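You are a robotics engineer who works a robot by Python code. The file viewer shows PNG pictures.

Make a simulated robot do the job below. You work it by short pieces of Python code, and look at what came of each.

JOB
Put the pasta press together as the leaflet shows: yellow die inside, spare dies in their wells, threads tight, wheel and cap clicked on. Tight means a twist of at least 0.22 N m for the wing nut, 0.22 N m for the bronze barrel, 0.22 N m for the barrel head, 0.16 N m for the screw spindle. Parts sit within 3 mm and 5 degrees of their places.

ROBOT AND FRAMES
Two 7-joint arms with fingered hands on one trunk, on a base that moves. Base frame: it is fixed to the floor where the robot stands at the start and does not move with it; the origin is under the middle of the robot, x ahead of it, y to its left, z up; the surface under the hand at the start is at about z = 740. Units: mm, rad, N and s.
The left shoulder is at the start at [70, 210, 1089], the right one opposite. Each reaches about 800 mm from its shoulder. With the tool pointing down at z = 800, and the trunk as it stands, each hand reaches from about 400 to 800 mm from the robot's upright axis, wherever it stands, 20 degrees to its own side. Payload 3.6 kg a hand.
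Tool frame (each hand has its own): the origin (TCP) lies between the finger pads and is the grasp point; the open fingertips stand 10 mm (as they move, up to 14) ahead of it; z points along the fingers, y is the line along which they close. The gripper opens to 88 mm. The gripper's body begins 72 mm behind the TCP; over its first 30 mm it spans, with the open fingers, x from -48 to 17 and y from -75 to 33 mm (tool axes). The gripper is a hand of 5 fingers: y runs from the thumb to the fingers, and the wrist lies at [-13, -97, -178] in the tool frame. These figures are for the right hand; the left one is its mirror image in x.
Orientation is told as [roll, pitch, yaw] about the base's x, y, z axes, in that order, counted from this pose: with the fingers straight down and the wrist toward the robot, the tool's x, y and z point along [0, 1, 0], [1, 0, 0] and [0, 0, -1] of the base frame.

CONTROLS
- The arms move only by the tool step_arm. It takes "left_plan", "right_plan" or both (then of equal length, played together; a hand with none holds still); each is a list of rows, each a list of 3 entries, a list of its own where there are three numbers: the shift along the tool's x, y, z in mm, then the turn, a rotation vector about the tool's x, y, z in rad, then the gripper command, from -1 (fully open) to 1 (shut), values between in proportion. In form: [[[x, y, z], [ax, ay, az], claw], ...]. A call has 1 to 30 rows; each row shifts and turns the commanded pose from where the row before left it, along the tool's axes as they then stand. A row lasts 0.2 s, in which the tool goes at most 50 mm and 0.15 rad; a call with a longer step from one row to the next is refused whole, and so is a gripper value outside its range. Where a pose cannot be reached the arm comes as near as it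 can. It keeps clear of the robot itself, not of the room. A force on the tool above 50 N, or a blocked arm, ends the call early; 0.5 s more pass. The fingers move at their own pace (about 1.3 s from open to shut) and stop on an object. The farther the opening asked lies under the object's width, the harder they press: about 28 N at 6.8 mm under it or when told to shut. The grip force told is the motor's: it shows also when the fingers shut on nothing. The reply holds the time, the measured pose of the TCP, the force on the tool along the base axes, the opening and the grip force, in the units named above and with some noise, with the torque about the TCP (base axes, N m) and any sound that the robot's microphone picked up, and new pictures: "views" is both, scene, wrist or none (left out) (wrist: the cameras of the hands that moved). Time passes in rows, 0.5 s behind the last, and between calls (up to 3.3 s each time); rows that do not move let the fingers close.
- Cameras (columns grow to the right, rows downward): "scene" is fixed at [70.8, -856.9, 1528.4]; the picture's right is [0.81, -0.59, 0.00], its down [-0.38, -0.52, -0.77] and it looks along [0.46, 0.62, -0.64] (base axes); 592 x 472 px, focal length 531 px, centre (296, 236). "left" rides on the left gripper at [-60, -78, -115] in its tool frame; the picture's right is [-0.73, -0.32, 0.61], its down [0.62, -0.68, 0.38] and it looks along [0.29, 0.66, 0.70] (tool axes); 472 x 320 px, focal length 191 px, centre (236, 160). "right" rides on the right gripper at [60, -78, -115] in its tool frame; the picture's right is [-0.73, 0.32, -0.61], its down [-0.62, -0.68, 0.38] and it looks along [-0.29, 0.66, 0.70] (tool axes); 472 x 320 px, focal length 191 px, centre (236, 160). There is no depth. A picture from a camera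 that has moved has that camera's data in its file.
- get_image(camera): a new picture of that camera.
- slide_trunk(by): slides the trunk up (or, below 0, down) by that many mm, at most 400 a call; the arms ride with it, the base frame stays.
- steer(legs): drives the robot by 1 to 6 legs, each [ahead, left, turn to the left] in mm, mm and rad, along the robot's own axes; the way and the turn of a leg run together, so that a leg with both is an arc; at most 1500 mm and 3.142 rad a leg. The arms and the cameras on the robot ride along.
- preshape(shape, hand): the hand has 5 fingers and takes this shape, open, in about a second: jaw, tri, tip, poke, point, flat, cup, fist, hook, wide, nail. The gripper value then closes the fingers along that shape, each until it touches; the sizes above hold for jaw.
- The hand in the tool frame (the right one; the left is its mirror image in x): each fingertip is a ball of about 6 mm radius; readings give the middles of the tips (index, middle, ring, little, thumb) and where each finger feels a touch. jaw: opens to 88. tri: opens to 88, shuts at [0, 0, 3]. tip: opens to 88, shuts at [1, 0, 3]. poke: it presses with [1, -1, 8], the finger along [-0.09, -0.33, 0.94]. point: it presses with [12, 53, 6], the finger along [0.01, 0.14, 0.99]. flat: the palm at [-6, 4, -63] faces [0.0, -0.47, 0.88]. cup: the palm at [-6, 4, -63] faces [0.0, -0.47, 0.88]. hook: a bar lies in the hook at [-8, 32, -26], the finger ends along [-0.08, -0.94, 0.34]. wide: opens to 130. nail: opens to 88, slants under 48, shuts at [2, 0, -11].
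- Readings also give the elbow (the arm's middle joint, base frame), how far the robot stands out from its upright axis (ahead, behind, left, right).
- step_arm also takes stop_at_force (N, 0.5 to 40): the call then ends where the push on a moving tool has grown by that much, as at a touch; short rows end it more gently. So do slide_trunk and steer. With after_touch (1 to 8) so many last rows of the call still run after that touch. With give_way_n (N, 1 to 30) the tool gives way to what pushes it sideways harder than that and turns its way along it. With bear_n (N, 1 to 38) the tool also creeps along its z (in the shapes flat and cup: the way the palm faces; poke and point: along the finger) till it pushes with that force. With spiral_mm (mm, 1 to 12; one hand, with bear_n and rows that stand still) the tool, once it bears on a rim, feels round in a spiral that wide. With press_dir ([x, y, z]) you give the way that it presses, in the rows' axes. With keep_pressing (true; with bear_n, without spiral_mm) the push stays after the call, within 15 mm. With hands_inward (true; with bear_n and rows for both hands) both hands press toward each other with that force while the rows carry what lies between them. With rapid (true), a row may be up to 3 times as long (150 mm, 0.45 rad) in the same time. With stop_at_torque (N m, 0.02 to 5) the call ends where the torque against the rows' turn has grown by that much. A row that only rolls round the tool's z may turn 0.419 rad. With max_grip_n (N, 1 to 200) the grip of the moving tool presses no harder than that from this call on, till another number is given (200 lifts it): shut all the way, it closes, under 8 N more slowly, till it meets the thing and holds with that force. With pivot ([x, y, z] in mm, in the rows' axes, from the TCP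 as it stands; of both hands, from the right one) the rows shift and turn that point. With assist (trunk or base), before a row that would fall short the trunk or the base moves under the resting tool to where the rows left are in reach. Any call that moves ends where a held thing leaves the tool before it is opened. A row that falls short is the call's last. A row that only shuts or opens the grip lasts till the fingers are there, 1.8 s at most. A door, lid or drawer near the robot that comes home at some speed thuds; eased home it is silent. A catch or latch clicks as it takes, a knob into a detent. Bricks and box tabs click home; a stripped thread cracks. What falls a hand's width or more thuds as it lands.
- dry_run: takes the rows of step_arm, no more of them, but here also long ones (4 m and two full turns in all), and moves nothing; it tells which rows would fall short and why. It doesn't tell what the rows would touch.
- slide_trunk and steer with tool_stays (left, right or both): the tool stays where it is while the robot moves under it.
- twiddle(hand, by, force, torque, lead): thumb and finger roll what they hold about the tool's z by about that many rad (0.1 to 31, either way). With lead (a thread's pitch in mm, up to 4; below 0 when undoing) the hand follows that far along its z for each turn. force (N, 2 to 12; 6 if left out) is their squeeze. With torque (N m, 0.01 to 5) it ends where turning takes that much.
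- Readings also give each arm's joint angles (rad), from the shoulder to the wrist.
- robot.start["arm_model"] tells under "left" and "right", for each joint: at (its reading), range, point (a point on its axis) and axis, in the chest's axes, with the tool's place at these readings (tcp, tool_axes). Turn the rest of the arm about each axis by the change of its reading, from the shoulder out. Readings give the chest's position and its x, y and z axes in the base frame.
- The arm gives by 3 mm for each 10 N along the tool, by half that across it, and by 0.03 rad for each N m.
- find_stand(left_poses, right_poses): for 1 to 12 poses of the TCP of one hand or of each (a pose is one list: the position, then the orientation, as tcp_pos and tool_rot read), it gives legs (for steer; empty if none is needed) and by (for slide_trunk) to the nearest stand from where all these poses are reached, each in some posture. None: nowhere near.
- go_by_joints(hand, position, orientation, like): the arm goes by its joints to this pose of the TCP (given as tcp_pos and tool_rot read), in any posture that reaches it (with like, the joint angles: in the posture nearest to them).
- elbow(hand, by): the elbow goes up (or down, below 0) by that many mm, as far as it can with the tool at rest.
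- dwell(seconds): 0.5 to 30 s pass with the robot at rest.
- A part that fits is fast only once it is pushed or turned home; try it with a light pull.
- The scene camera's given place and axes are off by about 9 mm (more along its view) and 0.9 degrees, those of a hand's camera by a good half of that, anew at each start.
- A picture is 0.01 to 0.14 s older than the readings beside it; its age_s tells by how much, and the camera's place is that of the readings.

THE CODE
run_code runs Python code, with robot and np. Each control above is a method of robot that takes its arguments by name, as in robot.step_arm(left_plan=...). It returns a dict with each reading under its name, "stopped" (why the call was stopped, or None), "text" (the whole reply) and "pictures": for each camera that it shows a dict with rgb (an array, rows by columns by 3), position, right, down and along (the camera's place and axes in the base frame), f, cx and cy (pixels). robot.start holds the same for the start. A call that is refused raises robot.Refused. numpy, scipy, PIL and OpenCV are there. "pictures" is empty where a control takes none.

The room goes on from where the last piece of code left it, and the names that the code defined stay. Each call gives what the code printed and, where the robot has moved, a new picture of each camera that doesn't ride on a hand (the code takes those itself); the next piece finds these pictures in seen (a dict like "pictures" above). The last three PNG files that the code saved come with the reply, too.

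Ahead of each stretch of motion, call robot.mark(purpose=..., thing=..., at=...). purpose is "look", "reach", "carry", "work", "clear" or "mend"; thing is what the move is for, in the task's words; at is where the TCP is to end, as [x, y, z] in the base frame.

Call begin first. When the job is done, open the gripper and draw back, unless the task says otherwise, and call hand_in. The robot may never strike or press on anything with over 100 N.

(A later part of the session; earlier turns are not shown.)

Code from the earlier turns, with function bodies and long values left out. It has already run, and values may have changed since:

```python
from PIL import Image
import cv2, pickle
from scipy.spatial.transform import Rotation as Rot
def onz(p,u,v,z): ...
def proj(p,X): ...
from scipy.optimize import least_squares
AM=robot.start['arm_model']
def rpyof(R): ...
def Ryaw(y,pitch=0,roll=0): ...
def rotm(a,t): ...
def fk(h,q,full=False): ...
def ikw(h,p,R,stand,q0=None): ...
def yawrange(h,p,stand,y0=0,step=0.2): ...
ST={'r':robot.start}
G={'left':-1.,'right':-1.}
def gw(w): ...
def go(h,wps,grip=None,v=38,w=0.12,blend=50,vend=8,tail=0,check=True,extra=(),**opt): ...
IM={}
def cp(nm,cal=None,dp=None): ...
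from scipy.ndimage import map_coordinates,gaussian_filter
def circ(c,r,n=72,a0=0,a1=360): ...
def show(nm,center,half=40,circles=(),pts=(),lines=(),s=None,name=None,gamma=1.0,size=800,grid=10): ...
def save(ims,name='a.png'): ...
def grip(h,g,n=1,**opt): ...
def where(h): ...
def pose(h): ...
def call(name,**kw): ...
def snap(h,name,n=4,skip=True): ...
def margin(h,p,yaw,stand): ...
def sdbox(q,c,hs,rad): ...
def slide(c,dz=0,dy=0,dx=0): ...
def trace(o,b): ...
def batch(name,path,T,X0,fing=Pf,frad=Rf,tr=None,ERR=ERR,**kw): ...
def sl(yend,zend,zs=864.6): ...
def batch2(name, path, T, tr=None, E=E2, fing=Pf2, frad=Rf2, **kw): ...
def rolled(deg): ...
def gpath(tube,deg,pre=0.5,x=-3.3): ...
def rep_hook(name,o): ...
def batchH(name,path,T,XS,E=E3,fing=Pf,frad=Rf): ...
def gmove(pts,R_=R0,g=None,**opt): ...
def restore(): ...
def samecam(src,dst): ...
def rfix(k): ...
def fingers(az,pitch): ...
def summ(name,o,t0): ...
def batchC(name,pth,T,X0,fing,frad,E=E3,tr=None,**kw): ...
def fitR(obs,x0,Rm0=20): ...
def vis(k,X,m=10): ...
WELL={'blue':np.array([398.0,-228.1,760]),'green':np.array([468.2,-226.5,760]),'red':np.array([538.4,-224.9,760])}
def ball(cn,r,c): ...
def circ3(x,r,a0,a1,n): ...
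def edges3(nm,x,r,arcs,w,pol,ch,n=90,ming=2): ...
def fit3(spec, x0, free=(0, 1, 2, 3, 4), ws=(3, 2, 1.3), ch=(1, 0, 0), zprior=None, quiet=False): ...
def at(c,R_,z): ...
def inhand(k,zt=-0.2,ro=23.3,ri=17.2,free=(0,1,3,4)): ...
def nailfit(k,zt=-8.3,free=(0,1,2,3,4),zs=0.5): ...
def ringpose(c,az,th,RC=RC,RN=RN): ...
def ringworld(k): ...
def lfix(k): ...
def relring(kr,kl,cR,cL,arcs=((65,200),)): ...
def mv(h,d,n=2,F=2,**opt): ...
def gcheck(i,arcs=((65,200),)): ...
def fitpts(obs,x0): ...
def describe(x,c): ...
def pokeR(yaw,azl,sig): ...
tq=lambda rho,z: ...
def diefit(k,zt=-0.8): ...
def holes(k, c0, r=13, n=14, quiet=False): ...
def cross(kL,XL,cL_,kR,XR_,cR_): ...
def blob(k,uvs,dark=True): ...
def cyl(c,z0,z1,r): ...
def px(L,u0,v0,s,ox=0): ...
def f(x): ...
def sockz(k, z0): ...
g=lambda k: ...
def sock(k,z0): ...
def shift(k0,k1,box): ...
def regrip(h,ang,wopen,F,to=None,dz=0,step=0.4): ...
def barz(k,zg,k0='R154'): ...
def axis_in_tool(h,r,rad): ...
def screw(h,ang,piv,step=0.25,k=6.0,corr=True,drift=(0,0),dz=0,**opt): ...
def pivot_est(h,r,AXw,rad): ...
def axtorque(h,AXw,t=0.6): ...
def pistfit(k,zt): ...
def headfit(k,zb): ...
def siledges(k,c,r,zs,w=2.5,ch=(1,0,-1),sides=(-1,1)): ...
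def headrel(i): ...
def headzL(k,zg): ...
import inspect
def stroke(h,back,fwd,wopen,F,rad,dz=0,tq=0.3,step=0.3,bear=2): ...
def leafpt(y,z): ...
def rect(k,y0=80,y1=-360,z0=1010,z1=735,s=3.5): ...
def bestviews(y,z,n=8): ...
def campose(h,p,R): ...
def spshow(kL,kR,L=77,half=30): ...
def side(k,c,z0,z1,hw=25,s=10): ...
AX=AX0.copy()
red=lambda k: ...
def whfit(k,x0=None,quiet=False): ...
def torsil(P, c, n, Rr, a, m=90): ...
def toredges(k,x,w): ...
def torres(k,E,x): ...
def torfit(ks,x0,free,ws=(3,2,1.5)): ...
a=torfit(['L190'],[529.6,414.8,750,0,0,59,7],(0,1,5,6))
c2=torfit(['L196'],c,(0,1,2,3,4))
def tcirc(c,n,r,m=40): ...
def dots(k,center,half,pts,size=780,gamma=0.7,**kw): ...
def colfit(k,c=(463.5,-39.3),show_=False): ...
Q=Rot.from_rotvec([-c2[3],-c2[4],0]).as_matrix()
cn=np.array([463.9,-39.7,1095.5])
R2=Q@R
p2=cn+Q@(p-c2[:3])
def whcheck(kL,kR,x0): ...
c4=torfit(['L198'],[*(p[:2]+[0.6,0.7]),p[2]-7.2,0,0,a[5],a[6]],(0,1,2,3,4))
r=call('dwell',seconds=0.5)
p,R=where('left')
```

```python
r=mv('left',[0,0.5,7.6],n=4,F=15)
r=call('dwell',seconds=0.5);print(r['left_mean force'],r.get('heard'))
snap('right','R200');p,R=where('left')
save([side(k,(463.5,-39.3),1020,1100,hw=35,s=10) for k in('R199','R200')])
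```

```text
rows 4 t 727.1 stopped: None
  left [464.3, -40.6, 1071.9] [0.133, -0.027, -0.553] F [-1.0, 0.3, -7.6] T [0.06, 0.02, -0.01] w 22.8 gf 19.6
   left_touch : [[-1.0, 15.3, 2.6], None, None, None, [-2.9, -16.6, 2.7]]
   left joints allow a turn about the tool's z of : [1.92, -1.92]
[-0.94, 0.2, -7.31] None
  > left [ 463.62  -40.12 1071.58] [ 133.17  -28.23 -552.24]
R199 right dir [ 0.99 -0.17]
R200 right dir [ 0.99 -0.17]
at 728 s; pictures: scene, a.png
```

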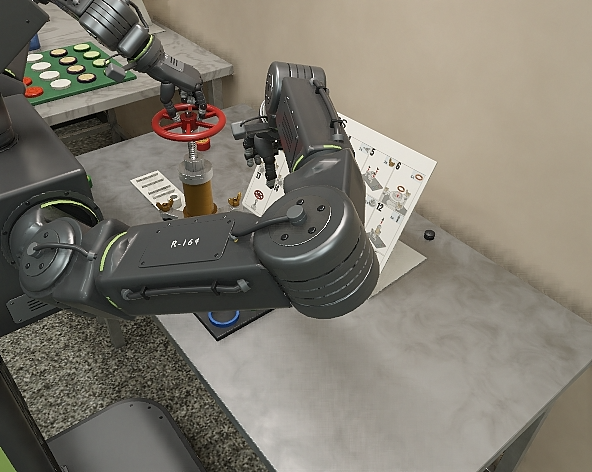

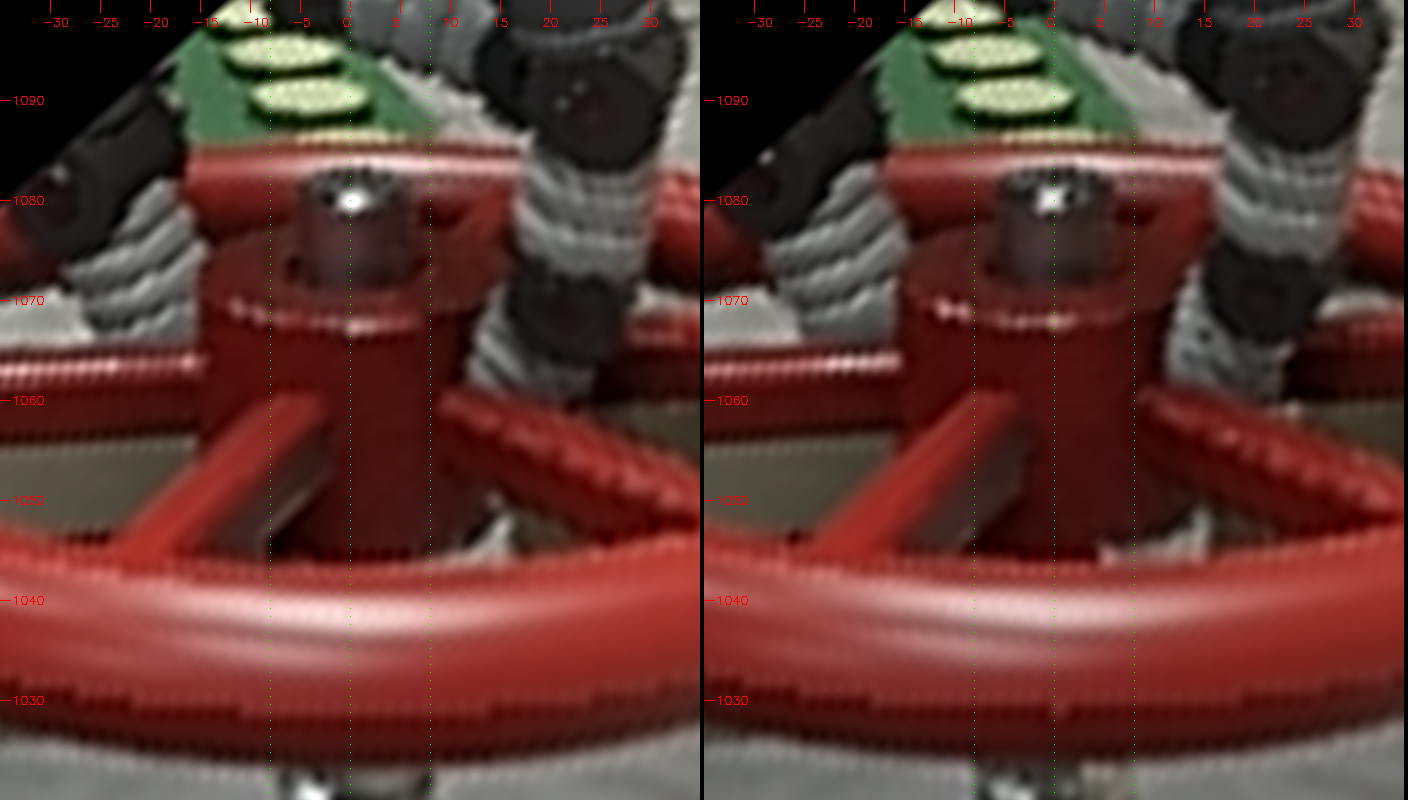

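```python
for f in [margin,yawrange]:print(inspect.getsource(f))
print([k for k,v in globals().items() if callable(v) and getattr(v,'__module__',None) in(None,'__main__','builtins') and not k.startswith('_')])
r=ST['r'];print({k:v for k,v in r.items() if k not in('text','pictures')})
print(robot.start['arm_model'])
```

```text
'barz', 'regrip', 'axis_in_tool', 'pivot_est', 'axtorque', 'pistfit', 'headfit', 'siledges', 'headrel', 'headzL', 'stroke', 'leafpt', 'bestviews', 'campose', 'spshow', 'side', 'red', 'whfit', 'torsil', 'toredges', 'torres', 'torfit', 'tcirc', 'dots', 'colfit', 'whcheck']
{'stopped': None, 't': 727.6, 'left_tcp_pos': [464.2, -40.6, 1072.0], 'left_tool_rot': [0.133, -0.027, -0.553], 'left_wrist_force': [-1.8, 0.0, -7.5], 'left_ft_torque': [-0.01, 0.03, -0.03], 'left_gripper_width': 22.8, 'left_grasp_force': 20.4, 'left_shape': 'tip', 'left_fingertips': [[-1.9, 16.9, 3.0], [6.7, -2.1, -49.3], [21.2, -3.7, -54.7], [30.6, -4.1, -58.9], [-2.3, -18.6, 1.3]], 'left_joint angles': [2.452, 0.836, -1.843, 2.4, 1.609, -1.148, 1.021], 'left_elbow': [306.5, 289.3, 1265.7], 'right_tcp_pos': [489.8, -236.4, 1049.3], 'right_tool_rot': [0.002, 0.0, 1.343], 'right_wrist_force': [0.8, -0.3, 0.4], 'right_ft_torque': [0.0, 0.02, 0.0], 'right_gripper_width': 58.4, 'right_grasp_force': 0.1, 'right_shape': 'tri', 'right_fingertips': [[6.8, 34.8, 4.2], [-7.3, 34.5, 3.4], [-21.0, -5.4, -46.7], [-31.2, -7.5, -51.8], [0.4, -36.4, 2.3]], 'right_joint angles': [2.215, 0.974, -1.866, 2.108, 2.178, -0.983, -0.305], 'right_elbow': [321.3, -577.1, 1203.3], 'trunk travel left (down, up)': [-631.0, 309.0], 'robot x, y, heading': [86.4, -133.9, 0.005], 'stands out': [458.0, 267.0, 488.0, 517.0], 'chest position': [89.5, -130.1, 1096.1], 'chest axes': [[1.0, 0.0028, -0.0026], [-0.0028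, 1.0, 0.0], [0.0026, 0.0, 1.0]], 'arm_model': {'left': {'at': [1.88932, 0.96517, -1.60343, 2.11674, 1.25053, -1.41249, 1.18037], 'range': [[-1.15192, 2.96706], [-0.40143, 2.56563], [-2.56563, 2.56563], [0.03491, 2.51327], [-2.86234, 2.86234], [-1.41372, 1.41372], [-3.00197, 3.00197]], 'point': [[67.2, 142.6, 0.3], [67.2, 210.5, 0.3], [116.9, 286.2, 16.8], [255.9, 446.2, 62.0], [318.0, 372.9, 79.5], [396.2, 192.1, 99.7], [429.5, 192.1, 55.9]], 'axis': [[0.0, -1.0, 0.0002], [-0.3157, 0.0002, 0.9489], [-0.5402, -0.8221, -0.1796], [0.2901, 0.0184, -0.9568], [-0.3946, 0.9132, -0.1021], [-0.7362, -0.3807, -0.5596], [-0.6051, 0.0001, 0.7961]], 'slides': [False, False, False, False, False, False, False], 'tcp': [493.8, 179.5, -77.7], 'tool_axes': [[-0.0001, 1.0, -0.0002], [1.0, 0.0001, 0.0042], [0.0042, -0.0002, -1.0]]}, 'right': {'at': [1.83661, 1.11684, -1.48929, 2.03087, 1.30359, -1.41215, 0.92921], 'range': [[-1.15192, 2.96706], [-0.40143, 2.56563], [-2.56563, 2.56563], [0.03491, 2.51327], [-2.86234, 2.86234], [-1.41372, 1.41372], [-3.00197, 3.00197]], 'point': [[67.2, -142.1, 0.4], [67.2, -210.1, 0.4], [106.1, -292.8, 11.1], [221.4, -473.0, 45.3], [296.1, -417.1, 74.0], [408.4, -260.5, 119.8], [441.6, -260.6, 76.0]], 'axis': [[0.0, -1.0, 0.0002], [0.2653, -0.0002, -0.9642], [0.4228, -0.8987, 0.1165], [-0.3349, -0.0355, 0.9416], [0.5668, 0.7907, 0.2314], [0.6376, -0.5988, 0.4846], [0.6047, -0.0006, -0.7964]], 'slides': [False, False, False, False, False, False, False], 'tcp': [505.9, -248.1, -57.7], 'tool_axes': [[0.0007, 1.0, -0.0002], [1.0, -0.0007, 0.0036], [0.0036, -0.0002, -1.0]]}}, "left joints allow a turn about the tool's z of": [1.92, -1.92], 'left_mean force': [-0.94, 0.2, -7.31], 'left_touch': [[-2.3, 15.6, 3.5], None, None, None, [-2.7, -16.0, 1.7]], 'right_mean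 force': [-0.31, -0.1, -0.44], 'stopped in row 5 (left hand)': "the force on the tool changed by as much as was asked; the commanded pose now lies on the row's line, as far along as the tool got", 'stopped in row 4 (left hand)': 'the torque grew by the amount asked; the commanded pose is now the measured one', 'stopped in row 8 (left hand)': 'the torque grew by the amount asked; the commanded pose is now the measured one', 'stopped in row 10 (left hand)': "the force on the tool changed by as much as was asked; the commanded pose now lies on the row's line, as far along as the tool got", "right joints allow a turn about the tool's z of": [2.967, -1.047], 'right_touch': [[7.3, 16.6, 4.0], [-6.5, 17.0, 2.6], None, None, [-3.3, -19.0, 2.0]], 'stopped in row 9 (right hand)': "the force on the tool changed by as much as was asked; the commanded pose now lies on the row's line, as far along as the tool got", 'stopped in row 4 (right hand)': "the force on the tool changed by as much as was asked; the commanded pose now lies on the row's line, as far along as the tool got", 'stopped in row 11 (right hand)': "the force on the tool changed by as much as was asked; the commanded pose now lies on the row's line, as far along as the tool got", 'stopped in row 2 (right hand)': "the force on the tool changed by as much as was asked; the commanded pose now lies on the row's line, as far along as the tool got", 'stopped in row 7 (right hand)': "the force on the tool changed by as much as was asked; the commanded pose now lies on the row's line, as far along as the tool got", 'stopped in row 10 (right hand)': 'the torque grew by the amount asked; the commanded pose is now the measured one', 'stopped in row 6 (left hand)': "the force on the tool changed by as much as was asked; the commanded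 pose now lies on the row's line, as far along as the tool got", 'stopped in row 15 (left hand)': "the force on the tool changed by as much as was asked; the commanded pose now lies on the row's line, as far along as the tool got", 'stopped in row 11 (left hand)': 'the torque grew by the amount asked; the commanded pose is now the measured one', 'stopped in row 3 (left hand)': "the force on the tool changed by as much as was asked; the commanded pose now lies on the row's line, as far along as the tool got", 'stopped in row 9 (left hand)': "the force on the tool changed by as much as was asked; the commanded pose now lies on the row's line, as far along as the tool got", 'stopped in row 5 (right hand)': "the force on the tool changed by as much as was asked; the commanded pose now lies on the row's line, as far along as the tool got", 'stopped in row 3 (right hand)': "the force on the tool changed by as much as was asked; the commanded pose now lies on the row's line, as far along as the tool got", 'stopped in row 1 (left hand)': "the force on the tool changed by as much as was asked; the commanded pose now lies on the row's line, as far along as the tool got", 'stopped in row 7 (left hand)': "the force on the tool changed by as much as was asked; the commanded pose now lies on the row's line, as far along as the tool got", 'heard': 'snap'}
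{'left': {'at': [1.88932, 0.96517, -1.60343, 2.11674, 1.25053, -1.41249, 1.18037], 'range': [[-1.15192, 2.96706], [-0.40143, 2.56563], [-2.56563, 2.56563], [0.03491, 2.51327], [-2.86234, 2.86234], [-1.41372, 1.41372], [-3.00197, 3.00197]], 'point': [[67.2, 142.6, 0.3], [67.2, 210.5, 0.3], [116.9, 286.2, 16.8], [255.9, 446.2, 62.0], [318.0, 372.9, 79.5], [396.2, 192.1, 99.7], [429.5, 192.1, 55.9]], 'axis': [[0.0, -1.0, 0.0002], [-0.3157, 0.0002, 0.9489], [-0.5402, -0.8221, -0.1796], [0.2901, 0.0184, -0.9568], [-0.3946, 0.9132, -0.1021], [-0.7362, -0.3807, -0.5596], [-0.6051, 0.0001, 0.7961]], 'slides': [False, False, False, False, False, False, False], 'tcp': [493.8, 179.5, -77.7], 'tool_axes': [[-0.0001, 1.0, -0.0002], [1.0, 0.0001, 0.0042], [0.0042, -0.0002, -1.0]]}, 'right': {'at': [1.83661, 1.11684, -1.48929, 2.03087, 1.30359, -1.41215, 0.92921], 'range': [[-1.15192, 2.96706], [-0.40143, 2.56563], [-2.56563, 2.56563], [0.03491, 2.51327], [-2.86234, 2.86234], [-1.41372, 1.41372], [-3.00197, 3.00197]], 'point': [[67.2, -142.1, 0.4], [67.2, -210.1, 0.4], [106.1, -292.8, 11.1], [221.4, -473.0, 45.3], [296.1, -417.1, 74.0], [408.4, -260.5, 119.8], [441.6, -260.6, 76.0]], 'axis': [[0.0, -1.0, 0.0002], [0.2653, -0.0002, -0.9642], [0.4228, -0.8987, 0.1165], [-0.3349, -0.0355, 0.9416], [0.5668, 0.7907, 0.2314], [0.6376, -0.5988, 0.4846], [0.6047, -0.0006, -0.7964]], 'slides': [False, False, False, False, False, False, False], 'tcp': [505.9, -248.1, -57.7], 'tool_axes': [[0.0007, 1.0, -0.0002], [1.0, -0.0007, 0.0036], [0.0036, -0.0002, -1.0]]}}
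at 728 s; pictures: none, as the robot has not moved
```

```python
snap('scene','S200')
save([cv2.resize(IM['S0']['rgb'].astype(np.uint8),None,fx=1.3,fy=1.3,interpolation=cv2.INTER_CUBIC),cv2.resize(IM['S200']['rgb'].astype(np.uint8),None,fx=1.3,fy=1.3,interpolation=cv2.INTER_CUBIC)])
print([ (k) for k in IM if k[0]=='S'])
```

```text
['S0', 'S1', 'S2', 'S5', 'S11', 'S17', 'S38', 'S76', 'S84', 'S87', 'S88', 'S89', 'S90', 'S91', 'S92', 'S95', 'S96', 'S97', 'S98', 'S99', 'S100', 'S101', 'S102', 'S103', 'S104', 'S119', 'S148', 'S168', 'S178', 'S200']
at 728 s; pictures: a.png
```

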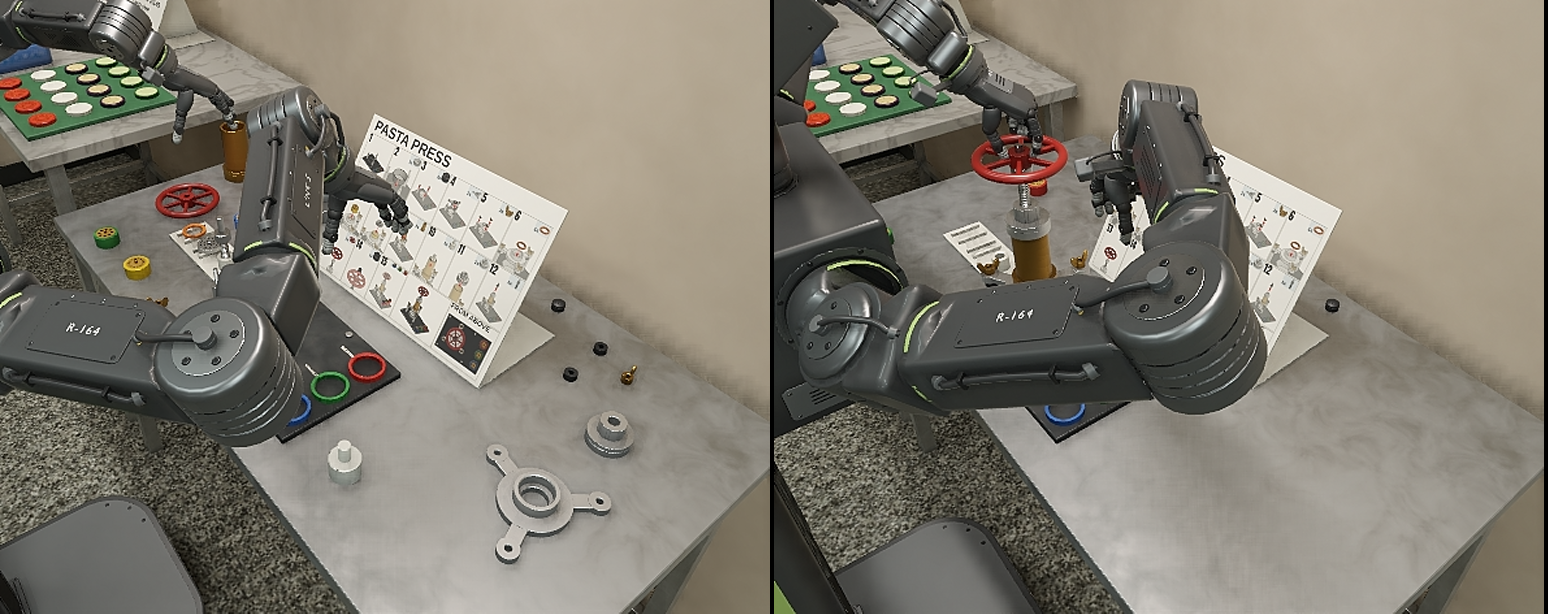

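```python
P=cp('S200');P0=cp('S0')
f13=lambda u,v:(u/1.3,v/1.3)
print('front-left corner',onz(P0,*f13(55,214),740))
print('front edge',onz(P0,*f13(232,447),740),onz(P0,*f13(358,612),740))
print('right edge',onz(P0,*f13(768,470),740),onz(P0,*f13(628,610),740))
print('back edge',onz(P0,*f13(768,440),740),onz(P0,*f13(600,310),740))
print('leg foot',onz(P0,*f13(152,448),0))
for z in(150,200,250,300,350):
    print(z,'S0 side',onz(P0,*f13(10,560),z),onz(P0,*f13(85,505),z),'front',onz(P0,*f13(170,525),z),onz(P0,*f13(207,608),z),'| S200',onz(P,*f13(830-774,575),z),onz(P,*f13(935-774,522),z),onz(P,*f13(1003-774,545),z),onz(P,*f13(1030-774,608),z))
ims=[cv2.resize(IM[k]['rgb'].astype(np.uint8),None,fx=0.88,fy=0.88,interpolation=cv2.INTER_CUBIC) for k in['S1','S2','S5','S11','S17','S38']]
Image.fromarray(np.vstack([np.hstack(ims[:3]),np.hstack(ims[3:])])).save('a.png')
```

```text
front-left corner [289.87 538.99 740.  ]
front edge [ 300.14 -226.51  740.  ] [ 304.79 -527.77  740.  ]
right edge [ 880.15 -704.64  740.  ] [ 558.47 -713.92  740.  ]
back edge [ 930.65 -675.94  740.  ] [ 966.46 -338.53  740.  ]
leg foot [325.28 488.35  -0.  ]
150 S0 side [-60.08 250.43 150.  ] [113.85 291.55 150.  ] front [248.05 127.31 150.  ] [229.25 -96.42 150.  ] | S200 [  7.51 157.56 150.  ] [235.05 146.47 150.  ] [330.72   4.25 150.  ] [ 308.79 -155.71  150.  ]
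200 S0 side [-54.76 210.41 200.  ] [112.83 250.03 200.  ] front [242.14  91.78 200.  ] [ 224.01 -123.8   200.  ] | S200 [ 10.36 120.93 200.  ] [229.6  110.24 200.  ] [321.79 -26.8  200.  ] [ 300.66 -180.93  200.  ]
250 S0 side [-49.45 170.39 250.  ] [111.8  208.51 250.  ] front [236.22  56.24 250.  ] [ 218.78 -151.18  250.  ] | S200 [ 13.2   84.29 250.  ] [224.16  74.01 250.  ] [312.86 -57.85 250.  ] [ 292.52 -206.15  250.  ]
300 S0 side [-44.14 130.36 300.  ] [110.77 166.99 300.  ] front [230.3   20.71 300.  ] [ 213.55 -178.56  300.  ] | S200 [ 16.05  47.65 300.  ] [218.72  37.77 300.  ] [303.93 -88.9  300.  ] [ 284.39 -231.37  300.  ]
350 S0 side [-38.83  90.34 350.  ] [109.74 125.47 350.  ] front [224.38 -14.83 350.  ] [ 208.32 -205.95  350.  ] | S200 [ 18.9   11.01 350.  ] [213.27   1.54 350.  ] [ 294.99 -119.95  350.  ] [ 276.26 -256.59  350.  ]
at 728 s; pictures: a.png
```

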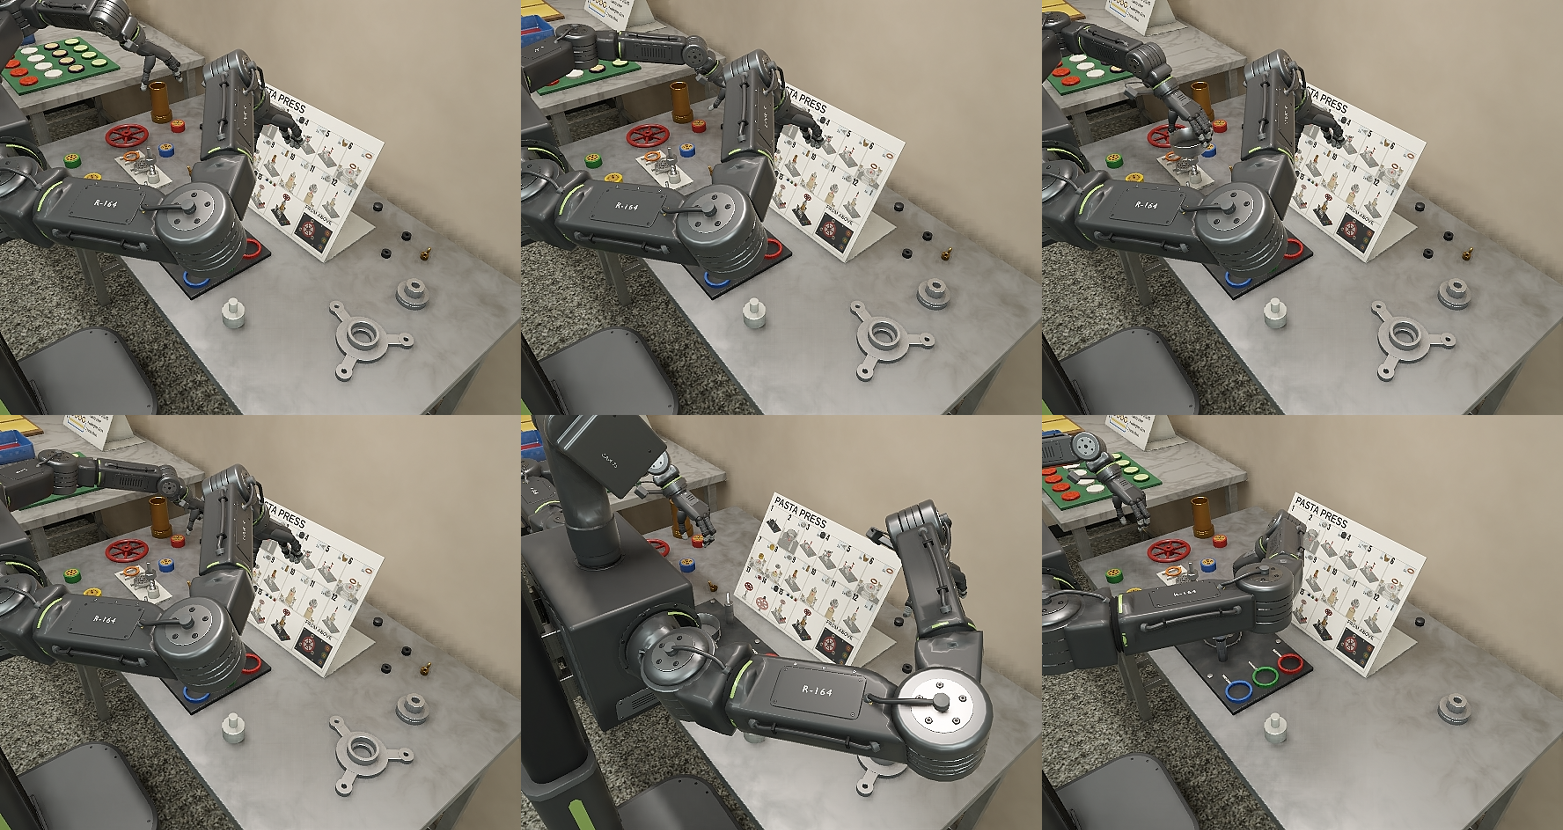

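```python
CAP=np.array([907,-292.5,752.])
def Rlean(th,ly=0,lx=0):return Ryaw(th)@Rot.from_rotvec([lx,ly,0]).as_matrix()
print('lean check: tool -z dir',-Rlean(1.2,-0.2)[:,2],' tool x',Ryaw(1.2)[:,0])
def armpts(h,q,stand):
    p,Rt,pts,axs=fk(h,q,True);Rb=rotm([0,0,1],stand[2]);o=np.array([stand[0],stand[1],stand[3]]);return pts@Rb.T+o,Rb@p+o,Rb@Rt
LF=np.array([leafpt(y,z) for y in np.r_[np.arange(70,-345,-12),-346] for z in np.r_[np.arange(740,1004,8),1004]])
PR=np.array([[*(AX+66*np.array([np.cos(t),np.sin(t)])),1062] for t in np.linspace(0,6.28,40)]+[[*(AX+r_*np.array([np.cos(t),np.sin(t)])),z] for t in np.linspace(0,6.28,16) for z,r_ in[(1095,12),(1020,10),(985,20),(960,33),(920,29),(880,29),(850,50)]]+[[x+dx,y+dy,860] for x,y in[(549.1,-37.4),(420.1,33.3),(423.2,-114.1)] for dx,dy in[(18,0),(-18,0),(0,18),(0,-18)]])
def segd(A,B,X):
    d=B-A;t=np.clip((X-A)@d/(d@d),0,1);return np.linalg.norm(X-A-t[:,None]*d,axis=1).min()
def clear(h,q,stand,X):
    pts,p,R=armpts(h,q,stand);s=1 if h=='right' else -1;T_=lambda a,b,c:p+R@np.array([s*a,b,c])
    caps=[(pts[0],pts[1],70),(pts[1],pts[3],62),(pts[3],pts[5],52),(pts[5],pts[6],48),(pts[6],T_(-13,-10,-85),40),(T_(60,-78,-115),T_(50,-85,-130),26),(T_(-13,0,-70),T_(0,0,-10),36)]
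    return [round(segd(A,B,X)-r_) for A,B,r_ in caps]
qR=np.array(ST['r']['right_joint angles']);qL=np.array(ST['r']['left_joint angles'])
S0=(86.4,-134,0.005,1096)
print(armpts('left',qL,S0)[0][[1,3,5,6]],armpts('right',qR,S0)[0][[1,3,5,6]])
for st in[(176,-300,0,1096),(150,-370,0.3,1096),(170,-370,0.3,1096),(150,-370,0.3,1040),(120,-380,0.4,1040),(150,-390,0.45,1096),(190,-340,0.15,1096),(120,-400,0.6,1096),(120,-400,0.6,1020)]:
    out=[]
    for th in(1.0,1.25):
        q,e1,e2=ikw('right',CAP,Rlean(th,-0.18),st,qR)
        out.append((round(e1,1),np.round(q[[3,5]],2).tolist(),armpts('right',q,st)[0][3].round().tolist(),clear('right',q,st,LF)))
    print(st,out)
```

```text
lean check: tool -z dir [-0.19  0.07  0.98]  tool x [-0.93  0.36  0.  ]
[[ 152.54   76.83 1096.3 ]
 [ 301.18  286.47 1266.38]
 [ 363.86    1.12 1248.65]
 [ 396.45  -11.93 1206.29]] [[ 154.65 -343.76 1096.4 ]
 [ 316.89 -580.96 1207.42]
 [ 473.94 -335.01 1230.21]
 [ 481.49 -302.84 1186.3 ]]
(176, -300, 0, 1096) [(np.float64(30.3), [0.25, -0.67], [532.0, -446.0, 1011.0], [470, 196, -19, -4, 41, 11, 119]), (np.float64(47.9), [0.37, -0.75], [536.0, -473.0, 1009.0], [470, 204, -2, 7, 37, 6, 104])]
(150, -370, 0.3, 1096) [(np.float64(12.2), [0.14, -0.68], [555.0, -449.0, 1012.0], [468, 180, -16, 10, 58, 27, 135]), (np.float64(22.2), [0.23, -0.76], [561.0, -471.0, 1012.0], [468, 185, 3, 22, 57, 25, 124])]
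(170, -370, 0.3, 1096) [(np.float64(0.1), [0.41, -0.6], [586.0, -484.0, 1018.0], [452, 176, -8, 22, 71, 39, 147]), (np.float64(7.9), [0.19, -0.8], [579.0, -464.0, 1011.0], [452, 168, 3, 35, 73, 40, 139])]
(150, -370, 0.3, 1040) [(np.float64(1.6), [0.19, -0.78], [563.0, -455.0, 983.0], [441, 163, -13, 20, 69, 38, 146]), (np.float64(12.4), [0.11, -0.89], [563.0, -453.0, 986.0], [441, 164, 1, 31, 68, 35, 135])]
(120, -380, 0.4, 1040) [(np.float64(9.8), [0.18, -0.76], [552.0, -453.0, 984.0], [455, 172, -14, 13, 60, 29, 137]), (np.float64(21.9), [0.03, -0.91], [545.0, -434.0, 985.0], [455, 170, -15, 14, 54, 20, 118])]
(150, -390, 0.45, 1096) [(np.float64(0.0), [0.54, -0.56], [597.0, -499.0, 1025.0], [452, 181, -5, 22, 71, 39, 147]), (np.float64(3.7), [0.19, -0.8], [585.0, -463.0, 1011.0], [452, 163, 3, 39, 78, 44, 144])]
(190, -340, 0.15, 1096) [(np.float64(0.3), [0.21, -0.69], [571.0, -451.0, 1010.0], [446, 168, -14, 22, 70, 39, 147]), (np.float64(11.4), [0.15, -0.81], [571.0, -451.0, 1013.0], [446, 168, 0, 32, 69, 36, 136])]
(120, -400, 0.6, 1096) [(np.float64(0.0), [0.48, -0.57], [589.0, -485.0, 1024.0], [453, 177, -8, 22, 71, 39, 147]), (np.float64(6.2), [0.19, -0.81], [579.0, -456.0, 1011.0], [453, 164, 1, 37, 75, 41, 141])]
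(120, -400, 0.6, 1020) [(np.float64(0.0), [0.75, -0.64], [601.0, -520.0, 1000.0], [417, 183, 0, 22, 71, 39, 147]), (np.float64(0.0), [0.53, -0.79], [598.0, -501.0, 985.0], [417, 167, 14, 43, 82, 48, 147])]
at 728 s; pictures: none, as the robot has not moved
```

```python
HP=[((0,32,-20),9),((-9,27,-38),9),((-23,27,-42),9),((-38,22,-50),9),((-39,22,-80),10),((5,23,-80),11),((-39,-10,-110),10),((-13,-97,-178),48)]
def wallext(R):return max((R@np.array(a,float))[0]+r_ for a,r_ in HP)
def legclear(st):
    d=rotm([0,0,1],-st[2])[:2,:2]@(np.array([[325,-650],[370,-650],[325,-695]])-st[:2]).T;q=np.stack([np.abs(d[0]+10)-256+90,np.abs(d[1])-265+90]);return (np.linalg.norm(np.maximum(q,0),axis=0)+np.minimum(q.max(0),0)-90).min()
res=[]
for st in[(200,-360,0.3),(230,-352,0.3),(260,-345,0.3),(200,-372,0.5),(230,-355,0.5),(160,-395,0.6),(200,-370,0.7),(240,-350,0.15),(150,-400,0.8)]:
  for z in(1096,1040):
    stand=(*st,z);sh=np.array(st[:2])+rotm([0,0,1],st[2])[:2,:2]@[67,210]
    best=[]
    for th,ly in[(0.3,0.5),(0.6,0.2),(0.9,0),(1.25,-0.1),(1.25,-0.25),(1.57,-0.2),(1.57,-0.35),(1.85,-0.35)]:
        R=Rlean(th,ly);q,e1,e2=ikw('right',CAP,R,stand,qR)
        if e1>1 or e2>.01:continue
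        c=clear('right',q,stand,LF);best.append((min(c),th,ly,round(wallext(R)),round(q[3],2),round(q[5],2)))
    print(stand,'leg',round(legclear(np.array(st))),'Lshoulder',round(np.linalg.norm(sh-AX)-136),[tuple(float(x) for x in b) for b in sorted(best)[::-1][:4]])
```

```text
(200, -360, 0.3, 1096) leg 49 Lshoulder 145 [(50.0, 0.3, 0.5, 52.0, 0.87, -0.36), (30.0, 1.57, -0.35, 28.0, 0.73, -0.64), (26.0, 0.6, 0.2, 59.0, 0.77, -0.52), (23.0, 1.25, -0.1, 47.0, 0.55, -0.74)]
(200, -360, 0.3, 1040) leg 49 Lshoulder 145 [(52.0, 0.3, 0.5, 52.0, 1.02, -0.4), (46.0, 1.85, -0.35, 28.0, 0.58, -0.97), (36.0, 1.57, -0.2, 36.0, 0.6, -0.91), (35.0, 1.57, -0.35, 28.0, 0.89, -0.67)]
(230, -352, 0.3, 1096) leg 48 Lshoulder 114 [(53.0, 0.3, 0.5, 52.0, 1.12, -0.27), (52.0, 1.85, -0.35, 28.0, 0.8, -0.81), (42.0, 1.57, -0.2, 36.0, 0.82, -0.74), (36.0, 1.57, -0.35, 28.0, 1.03, -0.52)]
(230, -352, 0.3, 1040) leg 48 Lshoulder 114 [(57.0, 1.85, -0.35, 28.0, 0.94, -0.84), (55.0, 0.3, 0.5, 52.0, 1.24, -0.35), (47.0, 1.57, -0.2, 36.0, 0.95, -0.78), (39.0, 1.57, -0.35, 28.0, 1.14, -0.58)]
(260, -345, 0.3, 1096) leg 46 Lshoulder 84 [(60.0, 1.85, -0.35, 28.0, 1.07, -0.69), (55.0, 0.3, 0.5, 52.0, 1.32, -0.27), (50.0, 1.57, -0.2, 36.0, 1.08, -0.63), (40.0, 1.57, -0.35, 28.0, 1.24, -0.44)]
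(260, -345, 0.3, 1040) leg 46 Lshoulder 84 [(63.0, 1.85, -0.35, 28.0, 1.18, -0.74), (56.0, 0.3, 0.5, 52.0, 1.43, -0.36), (53.0, 1.57, -0.2, 36.0, 1.19, -0.69), (42.0, 1.57, -0.35, 28.0, 1.34, -0.52)]
(200, -372, 0.5, 1096) leg 39 Lshoulder 192 [(53.0, 1.85, -0.35, 28.0, 0.85, -0.78), (53.0, 0.3, 0.5, 52.0, 1.16, -0.25), (43.0, 1.57, -0.2, 36.0, 0.87, -0.71), (36.0, 1.57, -0.35, 28.0, 1.07, -0.49)]
(200, -372, 0.5, 1040) leg 39 Lshoulder 192 [(58.0, 1.85, -0.35, 28.0, 0.99, -0.81), (55.0, 0.3, 0.5, 52.0, 1.28, -0.35), (48.0, 1.57, -0.2, 36.0, 1.0, -0.75), (39.0, 1.57, -0.35, 28.0, 1.18, -0.56)]
(230, -355, 0.5, 1096) leg 39 Lshoulder 158 [(59.0, 1.85, -0.35, 28.0, 1.12, -0.66), (55.0, 0.3, 0.5, 52.0, 1.36, -0.25), (49.0, 1.57, -0.2, 36.0, 1.14, -0.6), (39.0, 1.57, -0.35, 28.0, 1.29, -0.41)]
(230, -355, 0.5, 1040) leg 39 Lshoulder 158 [(62.0, 1.85, -0.35, 28.0, 1.23, -0.71), (56.0, 0.3, 0.5, 52.0, 1.47, -0.36), (52.0, 1.57, -0.2, 36.0, 1.24, -0.67), (41.0, 1.57, -0.35, 28.0, 1.39, -0.51)]
(160, -395, 0.6, 1096) leg 39 Lshoulder 259 [(50.0, 0.3, 0.5, 52.0, 0.96, -0.3), (40.0, 1.85, -0.35, 28.0, 0.5, -0.92), (32.0, 1.57, -0.35, 28.0, 0.84, -0.58), (31.0, 1.57, -0.2, 36.0, 0.54, -0.84)]
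(160, -395, 0.6, 1040) leg 39 Lshoulder 259 [(53.0, 0.3, 0.5, 52.0, 1.1, -0.37), (49.0, 1.85, -0.35, 28.0, 0.73, -0.91), (40.0, 1.57, -0.2, 36.0, 0.74, -0.84), (35.0, 1.57, -0.35, 28.0, 0.98, -0.62)]
(200, -370, 0.7, 1096) leg 30 Lshoulder 235 [(57.0, 1.85, -0.35, 28.0, 1.13, -0.67), (54.0, 0.3, 0.5, 52.0, 1.36, -0.21), (47.0, 1.57, -0.2, 36.0, 1.15, -0.59), (38.0, 1.57, -0.35, 28.0, 1.3, -0.4)]
(200, -370, 0.7, 1040) leg 30 Lshoulder 235 [(60.0, 1.85, -0.35, 28.0, 1.24, -0.7), (55.0, 0.3, 0.5, 52.0, 1.47, -0.34), (50.0, 1.57, -0.2, 36.0, 1.25, -0.66), (40.0, 1.57, -0.35, 28.0, 1.4, -0.5)]
(240, -350, 0.15, 1096) leg 44 Lshoulder 75 [(52.0, 0.3, 0.5, 52.0, 0.96, -0.33), (42.0, 1.85, -0.35, 28.0, 0.49, -0.93), (33.0, 1.57, -0.2, 36.0, 0.52, -0.85), (33.0, 1.57, -0.35, 28.0, 0.83, -0.61)]
(240, -350, 0.15, 1040) leg 44 Lshoulder 75 [(54.0, 0.3, 0.5, 52.0, 1.1, -0.38), (52.0, 1.85, -0.35, 28.0, 0.72, -0.92), (42.0, 1.57, -0.2, 36.0, 0.73, -0.86), (37.0, 1.57, -0.35, 28.0, 0.97, -0.64)]
(150, -400, 0.8, 1096) leg 35 Lshoulder 314 [(50.0, 0.3, 0.5, 52.0, 1.11, -0.23), (47.0, 1.85, -0.35, 28.0, 0.79, -0.84), (37.0, 1.57, -0.2, 36.0, 0.81, -0.75), (33.0, 1.57, -0.35, 28.0, 1.03, -0.5)]
(150, -400, 0.8, 1040) leg 35 Lshoulder 314 [(53.0, 1.85, -0.35, 28.0, 0.93, -0.85), (53.0, 0.3, 0.5, 52.0, 1.23, -0.34), (43.0, 1.57, -0.2, 36.0, 0.95, -0.77), (36.0, 1.57, -0.35, 28.0, 1.14, -0.56)]
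at 728 s; pictures: none, as the robot has not moved
```

```python
print(WELL)
DIE={'green':np.array([335,380.]),'blue':np.array([595,265.]),'red':np.array([680,365.])}
qL0=np.array(AM['left']['at'])
def ev(h,p,R,stand,q0,X=None):
    q,e1,e2=ikw(h,p,R,stand,q0)
    if e1>1 or e2>.01:return None,q
    return min(clear(h,q,stand,PR if X is None else X)),q
for st in[(40,-330,0),(0,-330,0),(0,-400,0),(-40,-330,0),(-40,-250,0),(40,-400,0.2),(0,-400,0.3),(-20,-330,0.25),(0,-250,-0.25),(-40,-200,-0.3),(50,-420,0)]:
    stand=(*st,1096);o=[]
    for c,w_ in WELL.items():
        b=[]
        for y in(-0.6,-0.2,0.2,0.6,1.0):
            m,q=ev('left',[*w_[:2],775],Ryaw(y),stand,qL0)
            if m is not None:b.append((m,y))
        o.append((c,max(b) if b else None))
    d=[]
    for c,w_ in DIE.items():
        b=[]
        for y in(-0.2,0.2,0.6,1.0,1.4):
            m,q=ev('left',[*w_[:2],761],Ryaw(y),stand,qL0)
            if m is not None:b.append((m,y,round(float(q[3]),2)))
        d.append((c,max(b) if b else None))
    print(st,o,d)
```

```text
{'blue': array([ 398. , -228.1,  760. ]), 'green': array([ 468.2, -226.5,  760. ]), 'red': array([ 538.4, -224.9,  760. ])}
(40, -330, 0) [('blue', (42, -0.6)), ('green', (31, 1.0)), ('red', (12, 1.0))] [('green', (232, 0.6, 1.36)), ('blue', (149, 0.2, 0.88)), ('red', None)]
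(0, -330, 0) [('blue', (59, 1.0)), ('green', (38, -0.2)), ('red', (18, 1.0))] [('green', (270, 0.2, 1.07)), ('blue', (128, 0.2, 0.5)), ('red', None)]
(0, -400, 0) [('blue', (57, 1.0)), ('green', (39, 1.0)), ('red', (28, -0.2))] [('green', (237, 0.6, 0.76)), ('blue', None), ('red', None)]
(-40, -330, 0) [('blue', (61, 1.0)), ('green', (50, 1.0)), ('red', (33, 1.0))] [('green', (279, -0.2, 0.49)), ('blue', None), ('red', None)]
(-40, -250, 0) [('blue', (61, 1.0)), ('green', (48, 1.0)), ('red', (31, 1.0))] [('green', (303, -0.2, 1.22)), ('blue', (153, 0.2, 0.74)), ('red', None)]
(40, -400, 0.2) [('blue', (61, 1.0)), ('green', (44, 1.0)), ('red', (28, -0.2))] [('green', (236, 0.6, 0.84)), ('blue', None), ('red', None)]
(0, -400, 0.3) [('blue', (61, 1.0)), ('green', (59, 1.0)), ('red', (57, 1.0))] [('green', (236, 0.6, 0.54)), ('blue', None), ('red', None)]
(-20, -330, 0.25) [('blue', (61, 1.0)), ('green', (59, 1.0)), ('red', (55, 1.0))] [('green', (290, -0.2, 0.37)), ('blue', None), ('red', None)]
(0, -250, -0.25) [('blue', (35, 0.6)), ('green', (27, 1.0)), ('red', (6, 1.0))] [('green', (215, 1.4, 1.75)), ('blue', (166, -0.2, 1.02)), ('red', None)]
(-40, -200, -0.3) [('blue', (59, 1.0)), ('green', (28, 1.0)), ('red', (4, 1.0))] [('green', (245, 0.2, 1.65)), ('blue', (166, -0.2, 1.06)), ('red', None)]
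(50, -420, 0) [('blue', (42, -0.6)), ('green', (38, -0.2)), ('red', (22, -0.2))] [('green', (218, 1.0, 0.94)), ('blue', (45, 1.0, 0.41)), ('red', None)]
at 728 s; pictures: none, as the robot has not moved
```

```python
def views(X,n=6,m=20,cams='RL'):
    b=[];sp=[]
    for k,p in IM.items():
        if k[0] not in cams:continue
        try:v=vis(k,X,m)
        except:continue
        if v[0] and not any(np.linalg.norm(p['position']-q)<5 for q in sp):b.append((round(float(np.linalg.norm(p['position']-X))),k));sp.append(p['position'])
    b.sort();return b[:n]
rowsI=[]
for c,w_ in DIE.items():
    b=views(np.r_[w_,755],7);print(c,b)
    rowsI.append(np.hstack([show(k,[*w_,752],half=max(12,int(191*45/d)),circles=cyl(w_,740,762,23),size=220)[:218,:218] for d,k in b]))
Image.fromarray(np.vstack(rowsI)).save('a.png')
```

```text
green [(294, 'L16'), (577, 'R168'), (582, 'R165'), (593, 'R38'), (600, 'R37'), (617, 'L153'), (633, 'L54')]
blue [(208, 'L91'), (212, 'L90'), (229, 'L93'), (231, 'L80'), (244, 'L144'), (244, 'L79'), (256, 'L143')]
red [(207, 'L150'), (226, 'L191'), (232, 'L151'), (237, 'L194'), (239, 'L149'), (273, 'L190'), (311, 'L90')]
at 728 s; pictures: a.png
```

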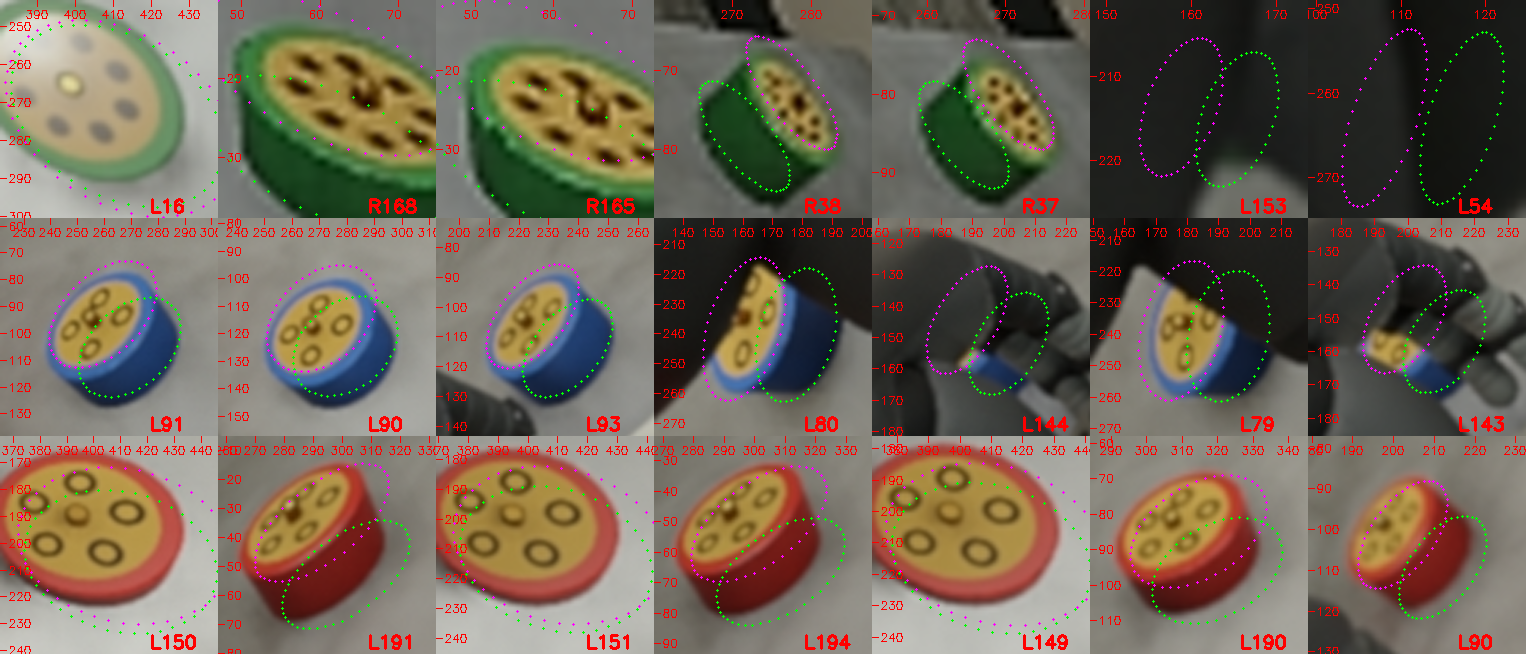

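```python
def colormask(k,c):
    rgb=IM[k]['rgb'].astype(float);r_,g_,b_=rgb[...,0],rgb[...,1],rgb[...,2];m=rgb.mean(2)+15
    return (rgb.max(2)-rgb.min(2))/m
def diesil(ks,c0,H=22,r0=23,free=(0,1),ws=(6,3,2,1.5),z0=739.8,quiet=False):
    # outline of an upright cylinder against a grey ground, by colour saturation
    from scipy.spatial import ConvexHull
    x=np.array([c0[0],c0[1],H,r0,z0],float);free=list(free)
    def hull(P,x):
        uv=proj(P,np.vstack([circ([x[0],x[1],x[4]],x[3],72),circ([x[0],x[1],x[4]+x[2]],x[3],72)]));return ConvexHull(uv),uv
    for w in ws:
        E={}
        for k in ks:
            P=cp(k);hl,uv=hull(P,x);rgb=IM[k]['rgb'].astype(float);sat=colormask(k,None);e=[];ts=np.arange(-w,w+.01,.1)
            for (i,j),eq in zip(hl.simplices,hl.equations):
                L=np.linalg.norm(uv[i]-uv[j])
                for t in(np.arange(0.5,max(1,int(L/2)))/max(1,int(L/2))):
                    q=uv[i]+(uv[j]-uv[i])*t;nn=eq[:2]
                    if not(8<q[0]<464 and 8<q[1]<312):continue
                    f=lambda im,t:map_coordinates(im,[q[1]+nn[1]*t-.5,q[0]+nn[0]*t-.5],order=1)
                    if f(sat,np.array([-w-1.]))[0]<0.25 or f(sat,np.array([w+1.]))[0]>0.2 or f(rgb.mean(2),np.array([w+1.]))[0]<70:continue
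                    d=gaussian_filter(np.sqrt(sum((f(rgb[...,c],ts+.7)-f(rgb[...,c],ts-.7))**2 for c in range(3))),3,mode='nearest');d=d*(f(sat,ts+1.5)<0.3);ii=d.argmax()
                    if 0<ii<len(ts)-1:e.append(q+nn*ts[ii])
            E[k]=np.array(e).reshape(-1,2)
        def f(y):
            xx=x.copy();xx[free]=y;o=[]
            for k in ks:
                hl,_=hull(cp(k),xx);o.append((E[k]@hl.equations[:,:2].T+hl.equations[:,2]).max(1))
            return np.concatenate(o)
        s=least_squares(f,x[free],loss='cauchy',f_scale=0.4,diff_step=1e-5);x[free]=s.x
    if not quiet:print(ks,x,len(s.fun),np.median(abs(s.fun)).round(2))
    return x
for k in['L150','L190','L194']:x=diesil([k],[677,372])
x=diesil(['L150','L151','L190','L194','L191'],x[:2],free=(0,1,2,3));DIE['red']=x[:2]
x=diesil(['L90','L91','L93'],[592,262]);DIE['blue']=x[:2]
x=diesil(['L16'],[338,381]);x=diesil(['L16','R38'],x[:2]);DIE['green']=x[:2]
for y in(-0.2,0.2,0.6,1.0):print(y,ev('left',[*DIE['red'],761],Ryaw(y),S0,qL))
```

```text
['L150'] [687.74 371.42  22.    23.   739.8 ] 77 0.29
['L190'] [686.72 371.46  22.    23.   739.8 ] 82 0.2
['L194'] [688.87 371.85  22.    23.   739.8 ] 87 0.2
['L150', 'L151', 'L190', 'L194', 'L191'] [687.42 371.38  23.01  22.55 739.8 ] 409 0.29
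['L90', 'L91', 'L93'] [590.07 266.88  22.    23.   739.8 ] 192 0.21
['L16'] [342.06 373.71  22.    23.   739.8 ] 60 0.09
['L16', 'R38'] [342.06 373.7   22.    23.   739.8 ] 126 0.18
-0.2 (182, array([ 1.36,  0.99, -1.85,  0.82,  2.24, -0.6 , -0.7 ]))
0.2 (182, array([ 1.47,  1.03, -2.01,  1.05,  1.58, -0.47,  0.34]))
0.6 (182, array([ 1.48,  1.  , -2.01,  1.13,  1.1 , -0.68,  1.12]))
1.0 (182, array([ 1.47,  0.9 , -2.  ,  1.07,  1.03, -0.94,  1.53]))
at 728 s; pictures: none, as the robot has not moved
```

```python
robot.mark(purpose="clear",thing="red wheel",at=[464,-40,1115])
grip('left',gw(46))
p,R=pose('left')
robot.mark(purpose="reach",thing="red spare die",at=[687.4,371.4,761])
wps=[(p+[0,0,50],R),([560,150,1095],Ryaw(-0.05)),([*DIE['red'],815],Ryaw(0.5))]
r=go('left',wps,v=40,blend=[16,90])
r=call('preshape',shape='tri',hand='left');G['left']=-1
snap('left','L201');snap('right','R201');where('left')
x=diesil(['L201'],DIE['red'],ws=(3,2,1.5))
save([show('L201',[*x[:2],752],half=50,circles=cyl(x,739.8,761.8,23),size=780),side('R201',(463.5,-39.3),960,1110,hw=72,s=5.2)])
```

```text
rows 1 t 729.9 stopped: None
  left [464.1, -40.9, 1071.6] [0.133, -0.027, -0.553] F [-0.2, -0.6, -0.7] T [0.0, -0.01, 0.0] w 48.0 gf 0.0
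   left_mean force : [0.15, 0.62, -0.88]
   left joints allow a turn about the tool's z of : [1.92, -1.92]
rows 20 t 735.0 stopped: None
  left [687.6, 372.8, 814.8] [-0.001, -0.003, 0.495] F [0.1, -0.8, -0.4] T [0.0, -0.01, 0.03] w 48.0 gf 0.3
   left joints allow a turn about the tool's z of : [0.349, -1.396]
  > left [687.89 372.37 815.52] [ -0.55  -2.94 496.21]
['L201'] [687.46 371.38  22.    23.   739.8 ] 81 0.49
R201 right dir [ 0.99 -0.17]
at 736 s; pictures: scene, a.png
```

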